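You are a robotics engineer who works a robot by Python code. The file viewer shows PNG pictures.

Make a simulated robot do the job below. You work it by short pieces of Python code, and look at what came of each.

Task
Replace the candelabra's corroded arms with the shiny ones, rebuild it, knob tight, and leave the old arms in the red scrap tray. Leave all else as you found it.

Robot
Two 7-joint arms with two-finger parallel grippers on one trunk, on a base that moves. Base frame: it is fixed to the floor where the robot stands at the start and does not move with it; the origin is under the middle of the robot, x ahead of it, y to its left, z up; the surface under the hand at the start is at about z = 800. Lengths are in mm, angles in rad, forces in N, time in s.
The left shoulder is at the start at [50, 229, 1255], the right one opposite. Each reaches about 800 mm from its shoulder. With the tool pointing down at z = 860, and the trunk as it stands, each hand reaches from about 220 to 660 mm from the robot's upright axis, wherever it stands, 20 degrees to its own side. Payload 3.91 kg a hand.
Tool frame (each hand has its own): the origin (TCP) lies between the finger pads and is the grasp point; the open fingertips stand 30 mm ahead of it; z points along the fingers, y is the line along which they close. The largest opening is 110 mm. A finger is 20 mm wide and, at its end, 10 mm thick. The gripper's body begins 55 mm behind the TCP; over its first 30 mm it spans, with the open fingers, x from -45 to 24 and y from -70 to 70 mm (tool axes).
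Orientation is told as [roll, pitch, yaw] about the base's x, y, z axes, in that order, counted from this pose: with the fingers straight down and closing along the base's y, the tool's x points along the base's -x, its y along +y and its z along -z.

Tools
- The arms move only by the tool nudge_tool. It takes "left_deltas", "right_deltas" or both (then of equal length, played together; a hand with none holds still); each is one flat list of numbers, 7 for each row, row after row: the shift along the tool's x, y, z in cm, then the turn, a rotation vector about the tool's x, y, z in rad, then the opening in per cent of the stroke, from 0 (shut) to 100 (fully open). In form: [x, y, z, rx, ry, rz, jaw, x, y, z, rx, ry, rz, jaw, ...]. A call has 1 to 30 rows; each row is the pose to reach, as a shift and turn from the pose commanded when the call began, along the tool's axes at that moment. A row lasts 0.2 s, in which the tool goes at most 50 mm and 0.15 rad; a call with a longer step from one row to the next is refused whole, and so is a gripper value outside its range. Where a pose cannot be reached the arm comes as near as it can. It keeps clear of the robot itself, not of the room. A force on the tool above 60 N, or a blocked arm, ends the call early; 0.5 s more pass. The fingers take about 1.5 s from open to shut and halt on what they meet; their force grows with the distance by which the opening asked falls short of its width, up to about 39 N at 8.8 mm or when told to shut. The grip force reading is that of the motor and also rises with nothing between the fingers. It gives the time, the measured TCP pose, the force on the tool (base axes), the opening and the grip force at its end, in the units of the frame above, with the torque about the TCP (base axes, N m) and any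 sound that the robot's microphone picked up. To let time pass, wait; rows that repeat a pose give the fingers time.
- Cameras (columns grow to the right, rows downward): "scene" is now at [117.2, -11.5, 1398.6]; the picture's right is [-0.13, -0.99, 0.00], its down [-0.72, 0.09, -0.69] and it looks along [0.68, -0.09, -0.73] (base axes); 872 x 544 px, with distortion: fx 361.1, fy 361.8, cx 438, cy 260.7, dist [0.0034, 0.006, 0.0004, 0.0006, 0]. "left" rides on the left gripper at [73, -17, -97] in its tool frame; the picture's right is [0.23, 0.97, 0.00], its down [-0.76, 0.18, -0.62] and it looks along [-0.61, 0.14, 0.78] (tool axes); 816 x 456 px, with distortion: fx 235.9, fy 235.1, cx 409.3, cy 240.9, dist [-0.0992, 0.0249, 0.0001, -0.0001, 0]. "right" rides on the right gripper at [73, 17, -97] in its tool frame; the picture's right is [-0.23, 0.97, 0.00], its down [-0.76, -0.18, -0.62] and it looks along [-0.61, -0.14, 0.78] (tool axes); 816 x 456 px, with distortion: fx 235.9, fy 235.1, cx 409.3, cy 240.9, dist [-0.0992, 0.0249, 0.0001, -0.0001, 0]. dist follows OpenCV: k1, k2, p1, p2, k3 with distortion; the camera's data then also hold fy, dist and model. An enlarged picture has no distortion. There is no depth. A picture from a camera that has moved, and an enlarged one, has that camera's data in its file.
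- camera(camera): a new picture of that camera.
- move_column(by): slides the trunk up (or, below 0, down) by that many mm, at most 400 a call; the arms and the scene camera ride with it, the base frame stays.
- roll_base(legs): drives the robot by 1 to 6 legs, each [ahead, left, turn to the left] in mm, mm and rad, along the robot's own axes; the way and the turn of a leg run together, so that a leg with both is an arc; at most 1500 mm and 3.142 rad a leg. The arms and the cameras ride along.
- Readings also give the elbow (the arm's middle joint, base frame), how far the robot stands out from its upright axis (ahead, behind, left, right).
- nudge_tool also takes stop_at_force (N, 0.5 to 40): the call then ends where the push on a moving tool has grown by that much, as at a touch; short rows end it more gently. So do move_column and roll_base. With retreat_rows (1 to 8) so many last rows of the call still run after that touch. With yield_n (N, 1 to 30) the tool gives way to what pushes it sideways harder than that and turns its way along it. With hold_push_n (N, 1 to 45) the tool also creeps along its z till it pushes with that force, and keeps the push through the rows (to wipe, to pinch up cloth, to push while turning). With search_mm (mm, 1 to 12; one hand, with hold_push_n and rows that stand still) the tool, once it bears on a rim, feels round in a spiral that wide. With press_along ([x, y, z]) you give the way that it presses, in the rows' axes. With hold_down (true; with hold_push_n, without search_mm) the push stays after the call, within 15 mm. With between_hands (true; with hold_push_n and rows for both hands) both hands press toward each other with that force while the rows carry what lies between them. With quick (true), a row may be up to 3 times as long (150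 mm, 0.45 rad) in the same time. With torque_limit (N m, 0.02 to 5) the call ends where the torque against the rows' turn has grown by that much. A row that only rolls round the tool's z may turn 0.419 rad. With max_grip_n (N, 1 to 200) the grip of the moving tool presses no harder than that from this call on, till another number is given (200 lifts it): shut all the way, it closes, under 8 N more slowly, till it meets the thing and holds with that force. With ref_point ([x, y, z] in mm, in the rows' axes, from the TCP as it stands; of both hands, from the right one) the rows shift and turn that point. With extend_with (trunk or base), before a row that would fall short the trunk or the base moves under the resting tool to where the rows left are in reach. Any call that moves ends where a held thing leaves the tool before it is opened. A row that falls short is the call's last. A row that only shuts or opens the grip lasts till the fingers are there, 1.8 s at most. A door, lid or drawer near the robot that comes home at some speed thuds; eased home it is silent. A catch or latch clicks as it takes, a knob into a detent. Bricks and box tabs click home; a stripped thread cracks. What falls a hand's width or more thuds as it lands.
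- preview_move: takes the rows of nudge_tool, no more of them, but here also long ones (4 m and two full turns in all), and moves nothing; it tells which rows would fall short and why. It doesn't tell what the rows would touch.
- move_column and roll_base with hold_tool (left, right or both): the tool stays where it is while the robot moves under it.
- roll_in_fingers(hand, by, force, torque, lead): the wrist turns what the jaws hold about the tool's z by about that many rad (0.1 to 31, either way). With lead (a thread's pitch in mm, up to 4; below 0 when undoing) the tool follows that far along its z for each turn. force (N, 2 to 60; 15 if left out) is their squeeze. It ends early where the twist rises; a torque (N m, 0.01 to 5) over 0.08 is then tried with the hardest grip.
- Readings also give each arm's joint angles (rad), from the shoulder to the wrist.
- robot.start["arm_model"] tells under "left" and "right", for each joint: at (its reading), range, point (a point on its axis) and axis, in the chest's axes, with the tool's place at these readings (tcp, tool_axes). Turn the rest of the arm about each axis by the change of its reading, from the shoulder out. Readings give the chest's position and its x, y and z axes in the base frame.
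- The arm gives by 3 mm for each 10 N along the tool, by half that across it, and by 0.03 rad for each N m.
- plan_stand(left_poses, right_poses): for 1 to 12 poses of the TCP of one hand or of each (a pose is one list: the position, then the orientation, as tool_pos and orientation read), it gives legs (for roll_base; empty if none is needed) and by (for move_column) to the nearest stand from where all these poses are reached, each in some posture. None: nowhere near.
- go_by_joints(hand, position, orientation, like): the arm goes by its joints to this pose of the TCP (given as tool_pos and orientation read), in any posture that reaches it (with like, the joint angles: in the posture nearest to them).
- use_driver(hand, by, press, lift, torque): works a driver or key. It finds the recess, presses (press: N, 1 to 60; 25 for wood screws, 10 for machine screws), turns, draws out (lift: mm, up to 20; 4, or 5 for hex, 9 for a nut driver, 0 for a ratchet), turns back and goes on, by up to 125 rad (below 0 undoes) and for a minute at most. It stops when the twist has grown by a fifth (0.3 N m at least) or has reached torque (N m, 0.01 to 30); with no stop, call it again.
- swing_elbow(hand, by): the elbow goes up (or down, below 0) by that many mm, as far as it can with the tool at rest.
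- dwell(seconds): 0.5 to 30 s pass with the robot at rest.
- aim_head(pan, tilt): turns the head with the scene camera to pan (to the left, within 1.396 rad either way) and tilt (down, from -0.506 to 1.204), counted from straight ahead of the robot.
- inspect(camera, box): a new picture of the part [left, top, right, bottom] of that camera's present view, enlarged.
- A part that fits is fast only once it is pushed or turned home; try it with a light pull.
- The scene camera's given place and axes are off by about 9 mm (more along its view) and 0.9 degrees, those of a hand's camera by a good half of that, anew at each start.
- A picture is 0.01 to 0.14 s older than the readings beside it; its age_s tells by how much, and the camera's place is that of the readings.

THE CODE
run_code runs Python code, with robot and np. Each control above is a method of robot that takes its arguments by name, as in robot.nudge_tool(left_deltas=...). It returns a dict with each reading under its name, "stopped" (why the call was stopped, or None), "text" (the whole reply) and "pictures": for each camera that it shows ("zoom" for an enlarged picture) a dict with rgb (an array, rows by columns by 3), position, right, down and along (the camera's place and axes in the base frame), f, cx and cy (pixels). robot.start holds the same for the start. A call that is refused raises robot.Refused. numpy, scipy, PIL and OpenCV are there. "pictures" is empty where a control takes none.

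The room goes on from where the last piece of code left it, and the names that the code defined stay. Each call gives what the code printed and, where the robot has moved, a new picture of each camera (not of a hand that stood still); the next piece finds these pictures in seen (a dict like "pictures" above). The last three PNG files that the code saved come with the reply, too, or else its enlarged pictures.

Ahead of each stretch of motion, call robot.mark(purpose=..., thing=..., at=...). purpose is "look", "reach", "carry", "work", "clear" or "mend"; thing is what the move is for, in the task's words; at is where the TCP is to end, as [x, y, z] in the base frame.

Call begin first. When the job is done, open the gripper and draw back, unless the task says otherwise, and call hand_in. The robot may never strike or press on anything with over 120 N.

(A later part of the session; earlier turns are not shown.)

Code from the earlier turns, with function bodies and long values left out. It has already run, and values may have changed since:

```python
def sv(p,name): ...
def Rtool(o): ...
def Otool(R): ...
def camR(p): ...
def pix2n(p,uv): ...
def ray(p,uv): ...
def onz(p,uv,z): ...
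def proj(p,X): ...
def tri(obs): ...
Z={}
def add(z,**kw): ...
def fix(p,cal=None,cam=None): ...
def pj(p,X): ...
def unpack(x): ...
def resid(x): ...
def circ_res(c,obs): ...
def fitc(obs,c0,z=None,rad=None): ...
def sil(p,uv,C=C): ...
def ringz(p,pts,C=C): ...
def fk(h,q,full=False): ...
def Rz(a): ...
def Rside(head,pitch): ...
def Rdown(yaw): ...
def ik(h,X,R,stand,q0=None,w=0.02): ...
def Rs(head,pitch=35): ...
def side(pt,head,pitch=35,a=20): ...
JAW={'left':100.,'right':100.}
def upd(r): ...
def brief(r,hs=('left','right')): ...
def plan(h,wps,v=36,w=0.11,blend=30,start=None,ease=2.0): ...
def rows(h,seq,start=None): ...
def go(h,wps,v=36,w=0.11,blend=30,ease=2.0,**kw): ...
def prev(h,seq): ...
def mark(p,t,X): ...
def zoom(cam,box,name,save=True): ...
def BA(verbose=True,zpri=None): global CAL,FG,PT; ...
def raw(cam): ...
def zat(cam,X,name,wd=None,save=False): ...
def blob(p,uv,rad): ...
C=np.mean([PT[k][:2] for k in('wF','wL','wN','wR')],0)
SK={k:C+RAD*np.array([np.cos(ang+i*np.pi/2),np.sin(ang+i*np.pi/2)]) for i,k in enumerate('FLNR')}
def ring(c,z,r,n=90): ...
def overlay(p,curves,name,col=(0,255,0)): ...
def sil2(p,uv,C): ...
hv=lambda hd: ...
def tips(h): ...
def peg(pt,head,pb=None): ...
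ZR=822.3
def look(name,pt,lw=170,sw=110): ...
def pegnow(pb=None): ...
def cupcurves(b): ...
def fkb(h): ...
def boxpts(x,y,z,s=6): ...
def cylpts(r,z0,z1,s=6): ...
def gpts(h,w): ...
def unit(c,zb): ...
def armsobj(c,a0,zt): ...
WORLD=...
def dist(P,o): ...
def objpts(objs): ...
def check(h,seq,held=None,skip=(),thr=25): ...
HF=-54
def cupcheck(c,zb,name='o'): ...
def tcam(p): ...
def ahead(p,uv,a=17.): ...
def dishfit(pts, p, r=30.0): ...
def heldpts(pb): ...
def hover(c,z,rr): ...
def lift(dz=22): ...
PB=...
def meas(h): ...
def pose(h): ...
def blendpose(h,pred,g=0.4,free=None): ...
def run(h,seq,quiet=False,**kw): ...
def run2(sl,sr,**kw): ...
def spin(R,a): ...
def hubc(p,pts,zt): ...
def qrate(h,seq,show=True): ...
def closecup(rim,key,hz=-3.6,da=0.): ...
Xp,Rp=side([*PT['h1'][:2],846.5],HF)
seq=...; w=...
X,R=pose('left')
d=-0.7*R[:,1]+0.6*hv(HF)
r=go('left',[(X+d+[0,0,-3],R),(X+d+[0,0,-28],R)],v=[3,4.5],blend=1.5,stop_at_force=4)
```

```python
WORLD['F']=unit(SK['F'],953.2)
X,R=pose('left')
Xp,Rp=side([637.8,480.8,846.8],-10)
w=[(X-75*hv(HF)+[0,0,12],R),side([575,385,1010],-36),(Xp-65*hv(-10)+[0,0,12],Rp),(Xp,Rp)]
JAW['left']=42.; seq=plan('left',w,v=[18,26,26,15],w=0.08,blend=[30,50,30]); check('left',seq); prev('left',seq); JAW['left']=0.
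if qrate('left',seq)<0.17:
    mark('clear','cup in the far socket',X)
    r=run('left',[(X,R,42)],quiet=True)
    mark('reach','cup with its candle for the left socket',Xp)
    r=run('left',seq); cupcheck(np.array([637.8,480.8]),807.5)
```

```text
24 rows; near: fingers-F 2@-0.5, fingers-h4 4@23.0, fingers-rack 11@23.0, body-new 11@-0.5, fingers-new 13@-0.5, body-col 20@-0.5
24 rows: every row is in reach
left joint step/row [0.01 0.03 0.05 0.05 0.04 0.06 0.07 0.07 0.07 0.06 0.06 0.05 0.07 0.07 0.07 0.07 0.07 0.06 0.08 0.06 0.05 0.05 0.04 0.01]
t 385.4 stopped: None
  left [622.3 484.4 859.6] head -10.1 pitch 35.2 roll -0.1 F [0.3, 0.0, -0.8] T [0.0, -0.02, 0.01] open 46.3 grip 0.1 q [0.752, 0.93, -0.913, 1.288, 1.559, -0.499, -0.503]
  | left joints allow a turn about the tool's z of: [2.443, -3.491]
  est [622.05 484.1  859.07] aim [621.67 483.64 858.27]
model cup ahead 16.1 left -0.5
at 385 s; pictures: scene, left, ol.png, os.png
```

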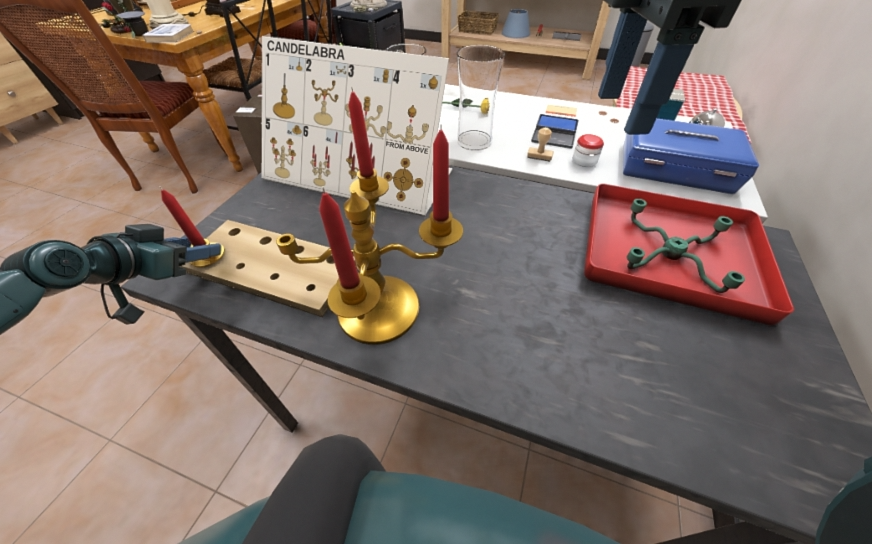

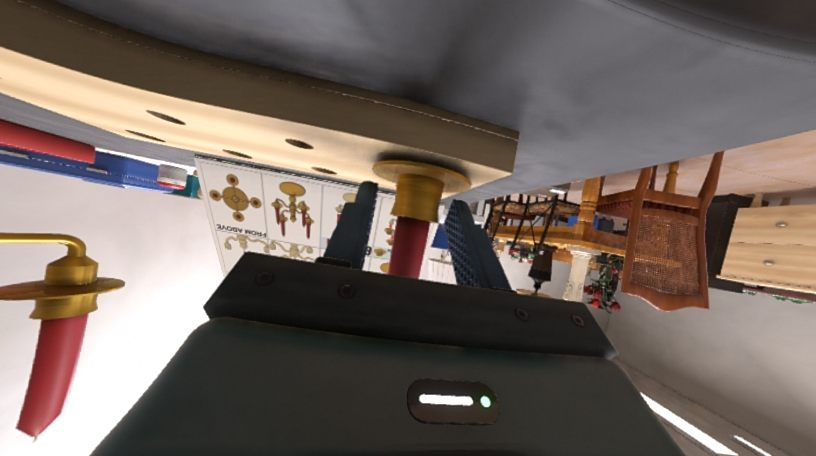

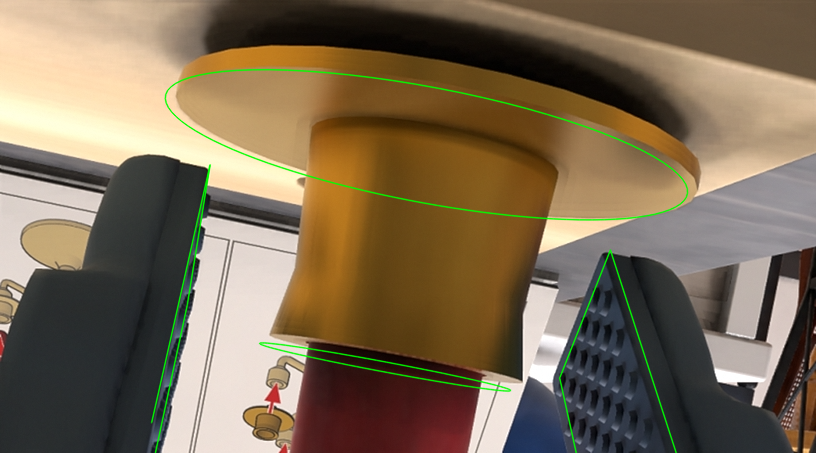

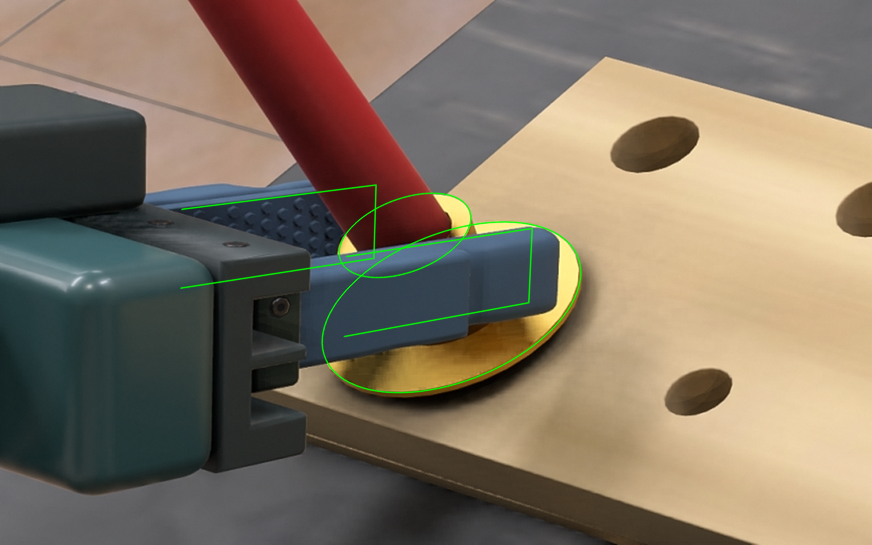

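```python
r=closecup([(270,333),(522,381)],'h4',da=-0.3)
mark('carry','cup with its candle to the left socket',peg([*SK['L'],953],-20)[0])
if 24<r['left_opening']<30:
    r=lift(); WORLD.pop('h4')
    w=[peg([*PT['h4'][:2],ZR+55],-10),peg([585,325,1000],-18),peg([*SK['L'],994],-20),peg([*SK['L'],976],-20)]
    seq=plan('left',w,v=[22,30,22,8],blend=[30,40,10]); check('left',seq,heldpts(PB))
    if r['stopped'] is None and qrate('left',seq)<0.17:
        r=run('left',seq); hover(SK['L'],968.3,7.25)
        b=pegnow(); overlay(Z['ks'],[ring(b,b[2]+20.8,30),ring(SK['L'],968.3,11.7),ring(SK['L'],951,11.7)],'os')
```

```text
dy 1.082471679419056 rim width 30.479487719870054 dz -3.4076083278257925
t 386.2 stopped: None
  left [621.8 484.7 855.9] head -9.9 pitch 35.2 roll -0.0 F [0.7, 0.4, -0.4] T [0.02, 0.01, -0.01] open 27.5 grip 38.8 q [0.747, 0.927, -0.908, 1.276, 1.571, -0.497, -0.524]
  | left joints allow a turn about the tool's z of: [2.443, -3.491]
  est [621.89 485.04 855.74] aim [621.94 485.22 855.66]
t 388.0 stopped: None
  left [622.8 485.2 878.4] head -10.0 pitch 35.2 roll -0.0 F [-0.2, 0.7, -2.2] T [-0.01, 0.03, 0.02] open 27.5 grip 39.5 q [0.794, 0.967, -0.939, 1.326, 1.55, -0.515, -0.45]
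  | left joints allow a turn about the tool's z of: [2.443, -3.491]
  est [622.21 485.09 877.97] aim [621.89 485.04 877.74]
17 rows; near: held-new 8@16.0, held-rack 10@-0.5
left joint step/row [0.01 0.03 0.05 0.09 0.1  0.09 0.09 0.08 0.07 0.07 0.06 0.06 0.06 0.06 0.02 0.01 0.  ]
t 391.6 stopped: None
  left [ 547.1  252.9 1024.3] head -20.1 pitch 35.0 roll 0.2 F [0.4, -0.2, -1.4] T [0.0, 0.01, 0.01] open 27.5 grip 39.3 q [0.935, 1.025, -0.946, 2.203, 0.934, -0.925, 0.496]
  | left joints allow a turn about the tool's z of: [4.538, -3.491]
  est [ 547.75  252.66 1024.26] aim [ 548.72  252.3  1024.2 ]
peg by model [563.45 246.98 976.06] hole [564.41 246.59]
at 392 s; pictures: scene, left, ol.png, os.png
```

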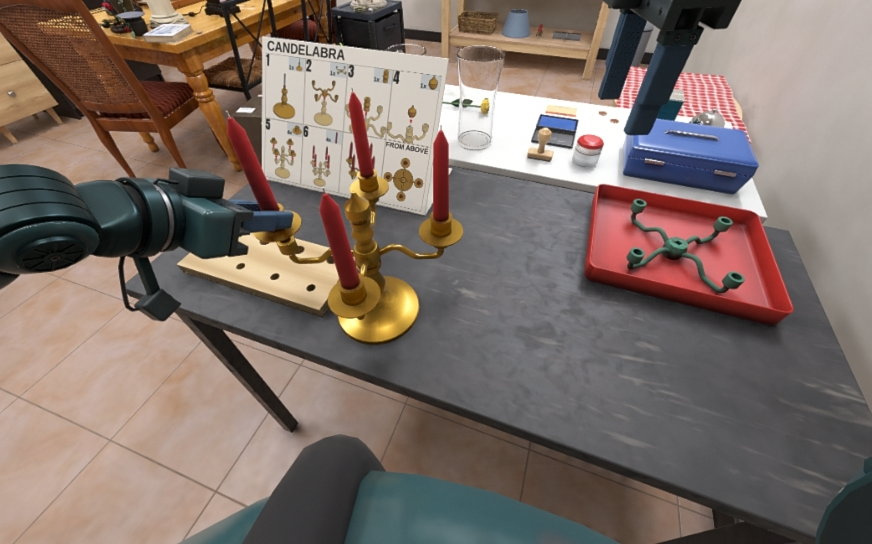

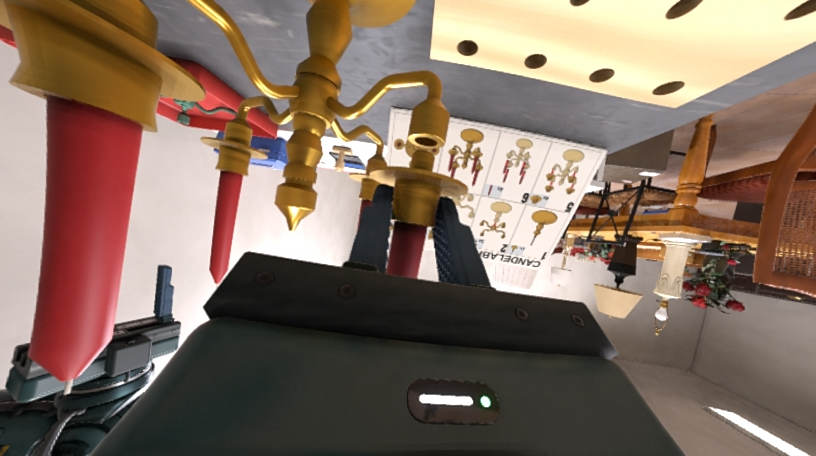

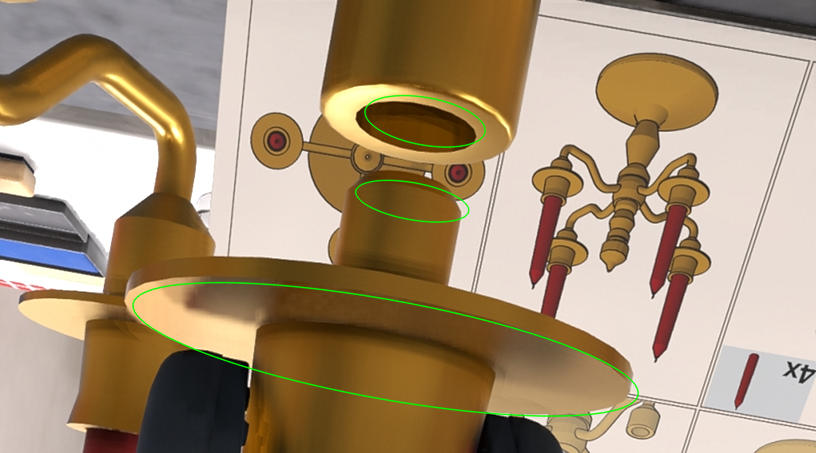

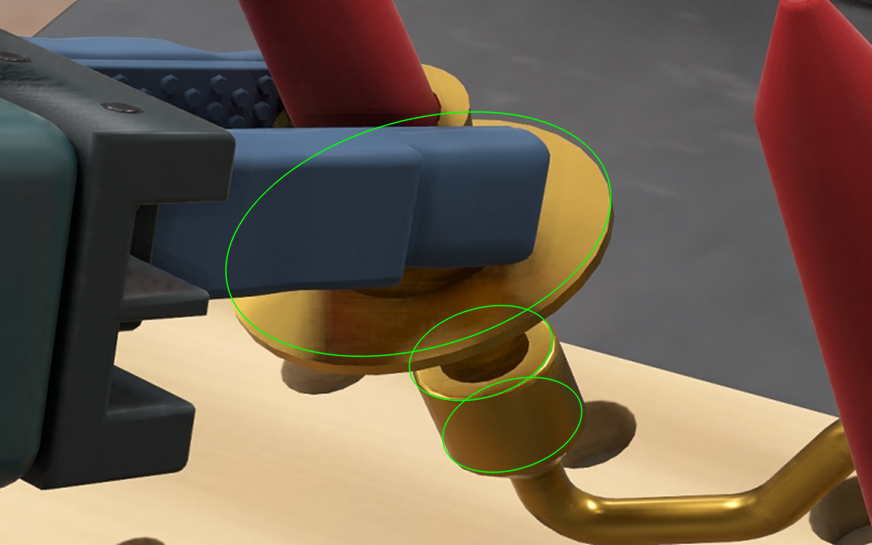

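```python
X,R=pose('left'); d=0.85*hv(-20)+0.05*R[:,1]
r=go('left',[(X+d+[0,0,-3],R),(X+d+[0,0,-27],R)],v=[3,4.5],blend=1.5,stop_at_force=4)
print('peg',pegnow())
a_=zat('left',pegnow()+[0,0,16],'kl',150,True)
```

```text
t 393.2 stopped: stopped in row 6 (left hand): the force on the tool changed by as much as was asked; the commanded pose now lies on the row's line, as far along as the tool got
  left [ 548.8  252.3 1015.4] head -20.0 pitch 34.8 roll 0.2 F [2.1, -1.3, -2.6] T [-0.05, -0.03, 0.02] open 27.5 grip 38.7 q [0.908, 1.023, -0.953, 2.196, 0.906, -0.897, 0.494]
  | left joints allow a turn about the tool's z of: [4.538, -3.491]
  | stopped in row 6 (left hand): the force on the tool changed by as much as was asked; the commanded pose now lies on the row's line, as far along as the tool got
  est [ 548.65  252.38 1015.4 ] aim [548.56 252.42 997.26]
peg [564.42 246.69 967.22]
at 393 s; pictures: scene, left, kl.png
```

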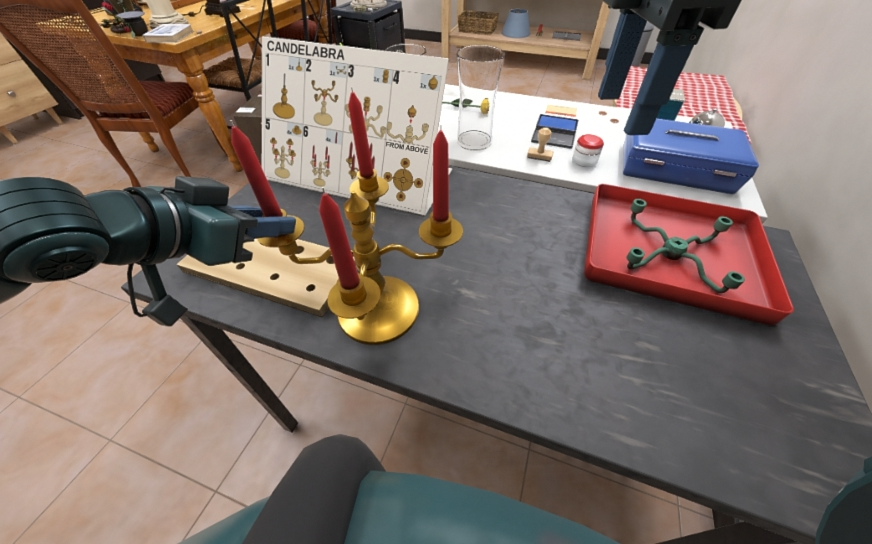

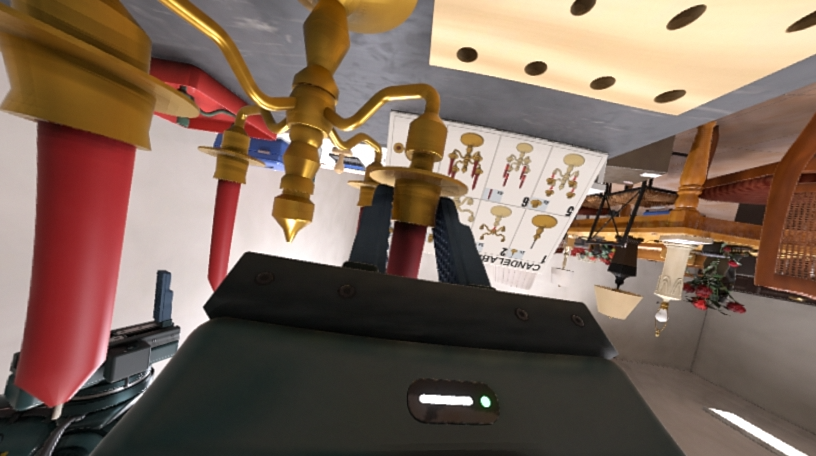

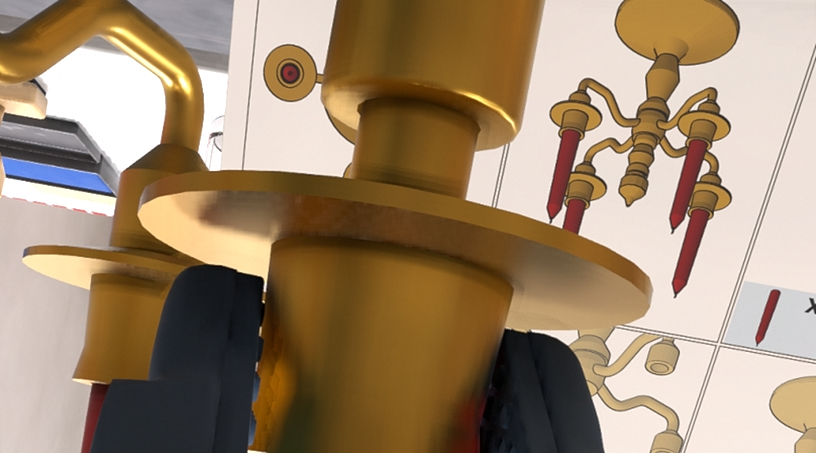

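```python
X,R=pose('left'); d=0.6*hv(-30)
r=go('left',[(X+d+[0,0,-0.5],R),(X+d+[0,0,-19],R)],v=[2,4.5],blend=0.3,stop_at_force=5)
print('peg',pegnow())
a_=zat('left',pegnow()+[0,0,16],'kl',150,True)
```

```text
t 395.1 stopped: stopped in row 6 (left hand): the force on the tool changed by as much as was asked; the commanded pose now lies on the row's line, as far along as the tool got
  left [ 548.9  251.8 1002.9] head -20.1 pitch 34.8 roll 0.3 F [0.2, 0.2, -0.3] T [0.0, 0.03, -0.02] open 27.5 grip 39.4 q [0.88, 1.018, -0.962, 2.187, 0.874, -0.878, 0.496]
  | left joints allow a turn about the tool's z of: [4.712, -3.491]
  | stopped in row 6 (left hand): the force on the tool changed by as much as was asked; the commanded pose now lies on the row's line, as far along as the tool got
  est [ 549.07  251.98 1002.9 ] aim [549.17 252.08 996.4 ]
peg [564.9  246.31 954.74]
at 395 s; pictures: scene, left, kl.png
```

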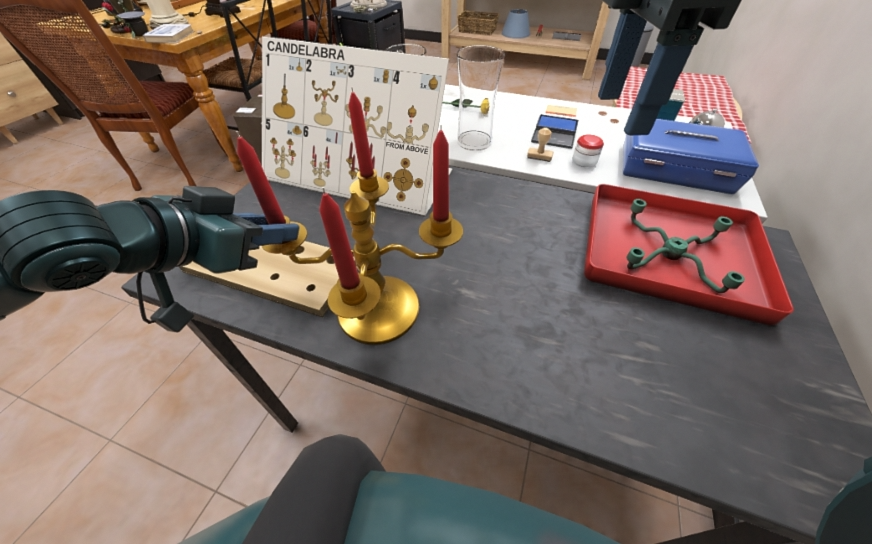

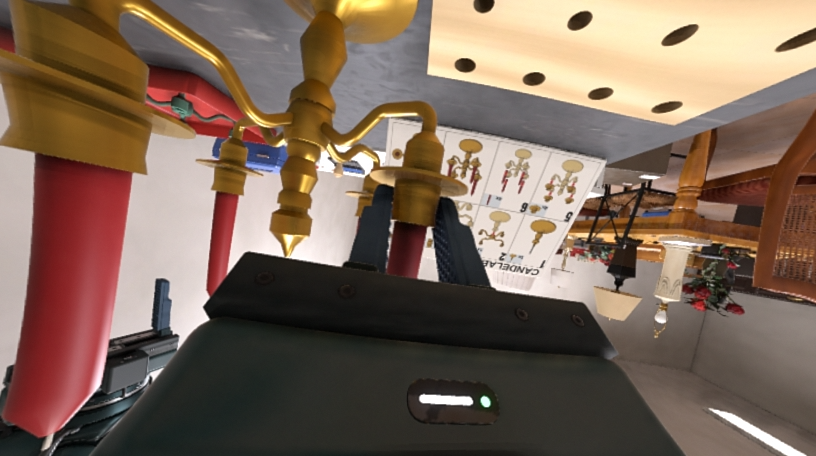

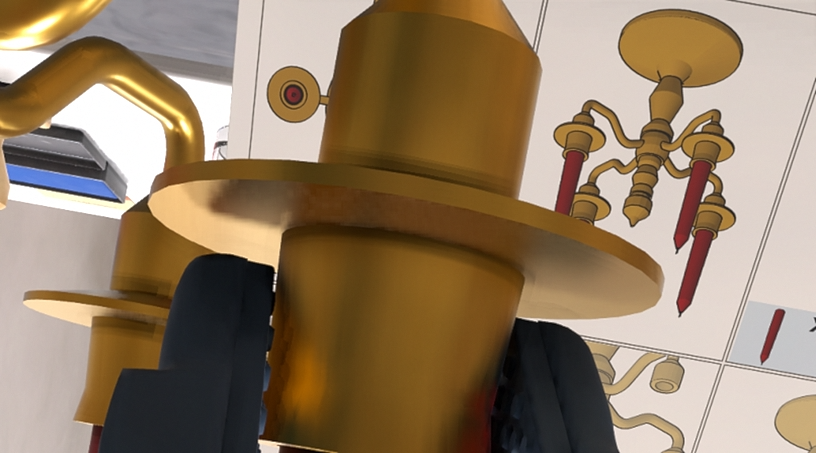

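```python
WORLD['L']=unit(SK['L'],953.2)
X,R=pose('left')
Xe=X-110*hv(-20)+[0,35,25]
w=[(X-55*hv(-20)+[0,0,6],R,46),(Xe,R,70)]
mark('clear','rebuilt candelabra',Xe)
r=run('left',[(X,R,42)],quiet=True)
seq=plan('left',w,v=[18,22],blend=25); check('left',seq); qrate('left',seq)
r=run('left',seq)
a=zoom('scene',[225,75,475,230],'fin_top'); overlay(a,[PT[k][None] for k in('wF','wL','wN','wR','ktip')],'fin_top')
b=zoom('scene',[215,150,480,350],'fin_all'); overlay(b,[ring(SK[k],974,30) for k in'FLNR']+[ring(C,804,68)]+[ring(PT[k],ZR,7.9) for k in('h1','h2','h3','h4')],'fin_all')
zoom('left',[180,60,470,260],'fin_l')
```

```text
9 rows; near: fingers-L 3@-0.5, fingers-new 15@-0.5
left joint step/row [0.01 0.04 0.07 0.07 0.09 0.1  0.1  0.08 0.03]
t 398.4 stopped: None
  left [ 444.5  325.2 1027.9] head -20.1 pitch 35.0 roll 0.1 F [-0.2, 0.4, 0.7] T [-0.03, -0.01, 0.01] open 77.1 grip 0.1 q [0.766, 1.611, -0.887, 2.395, 1.251, -0.525, 0.304]
  | left joints allow a turn about the tool's z of: [3.316, -2.618]
  est [ 444.98  324.96 1027.9 ] aim [ 445.71  324.6  1027.9 ]
at 398 s; pictures: scene, left, fin_top.png, fin_all.png, fin_l.png
```

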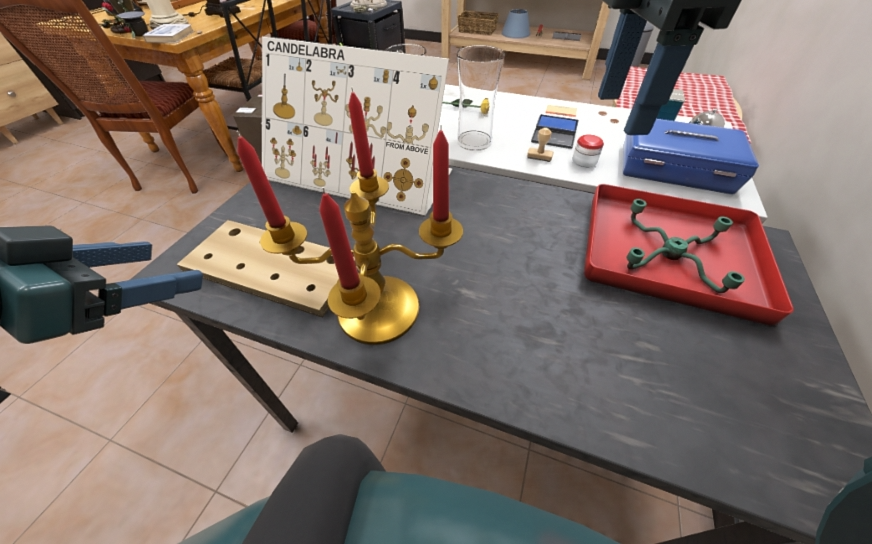

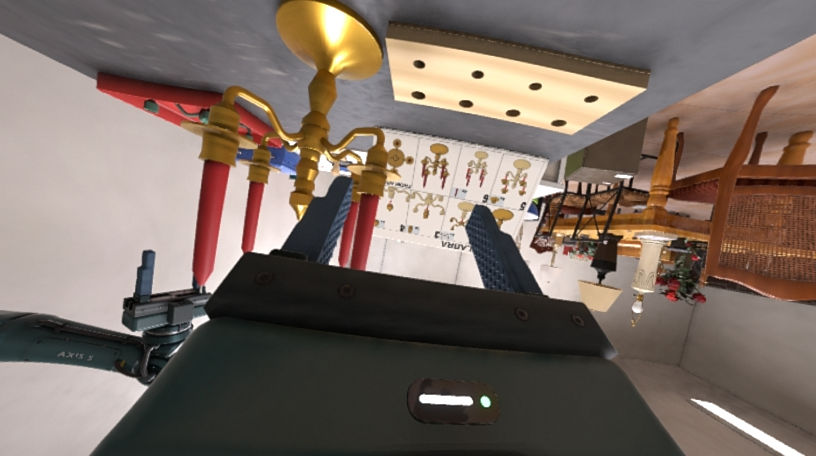

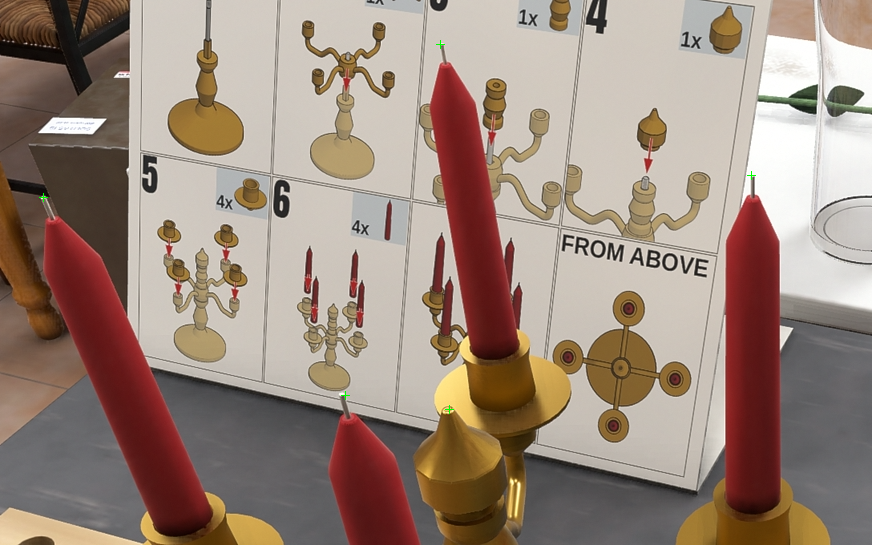

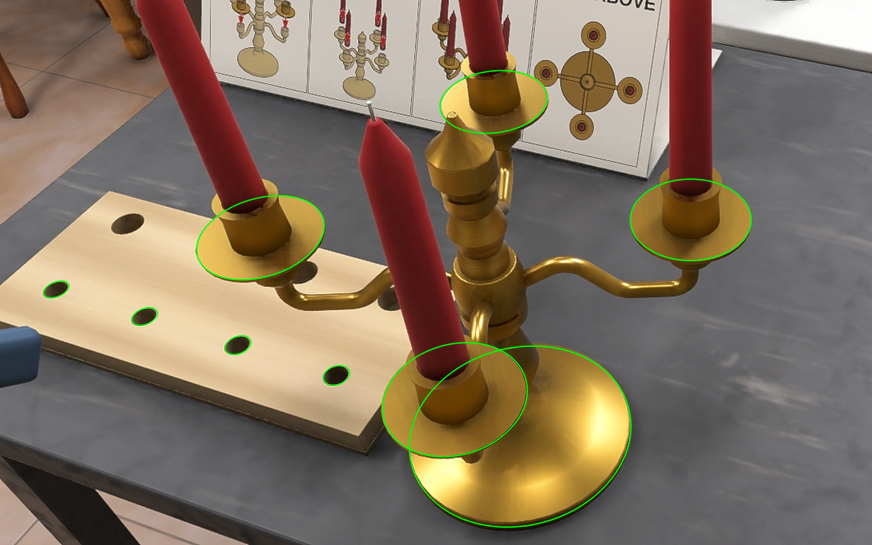

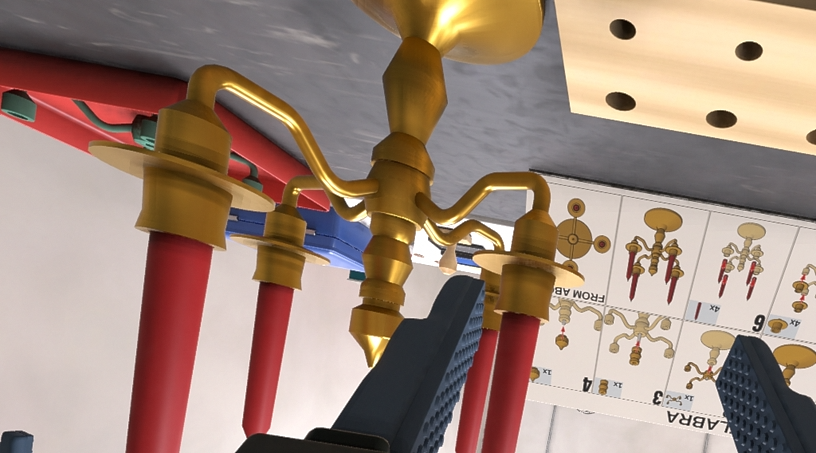

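Request:
hand_in()

```text
Handed in.
```

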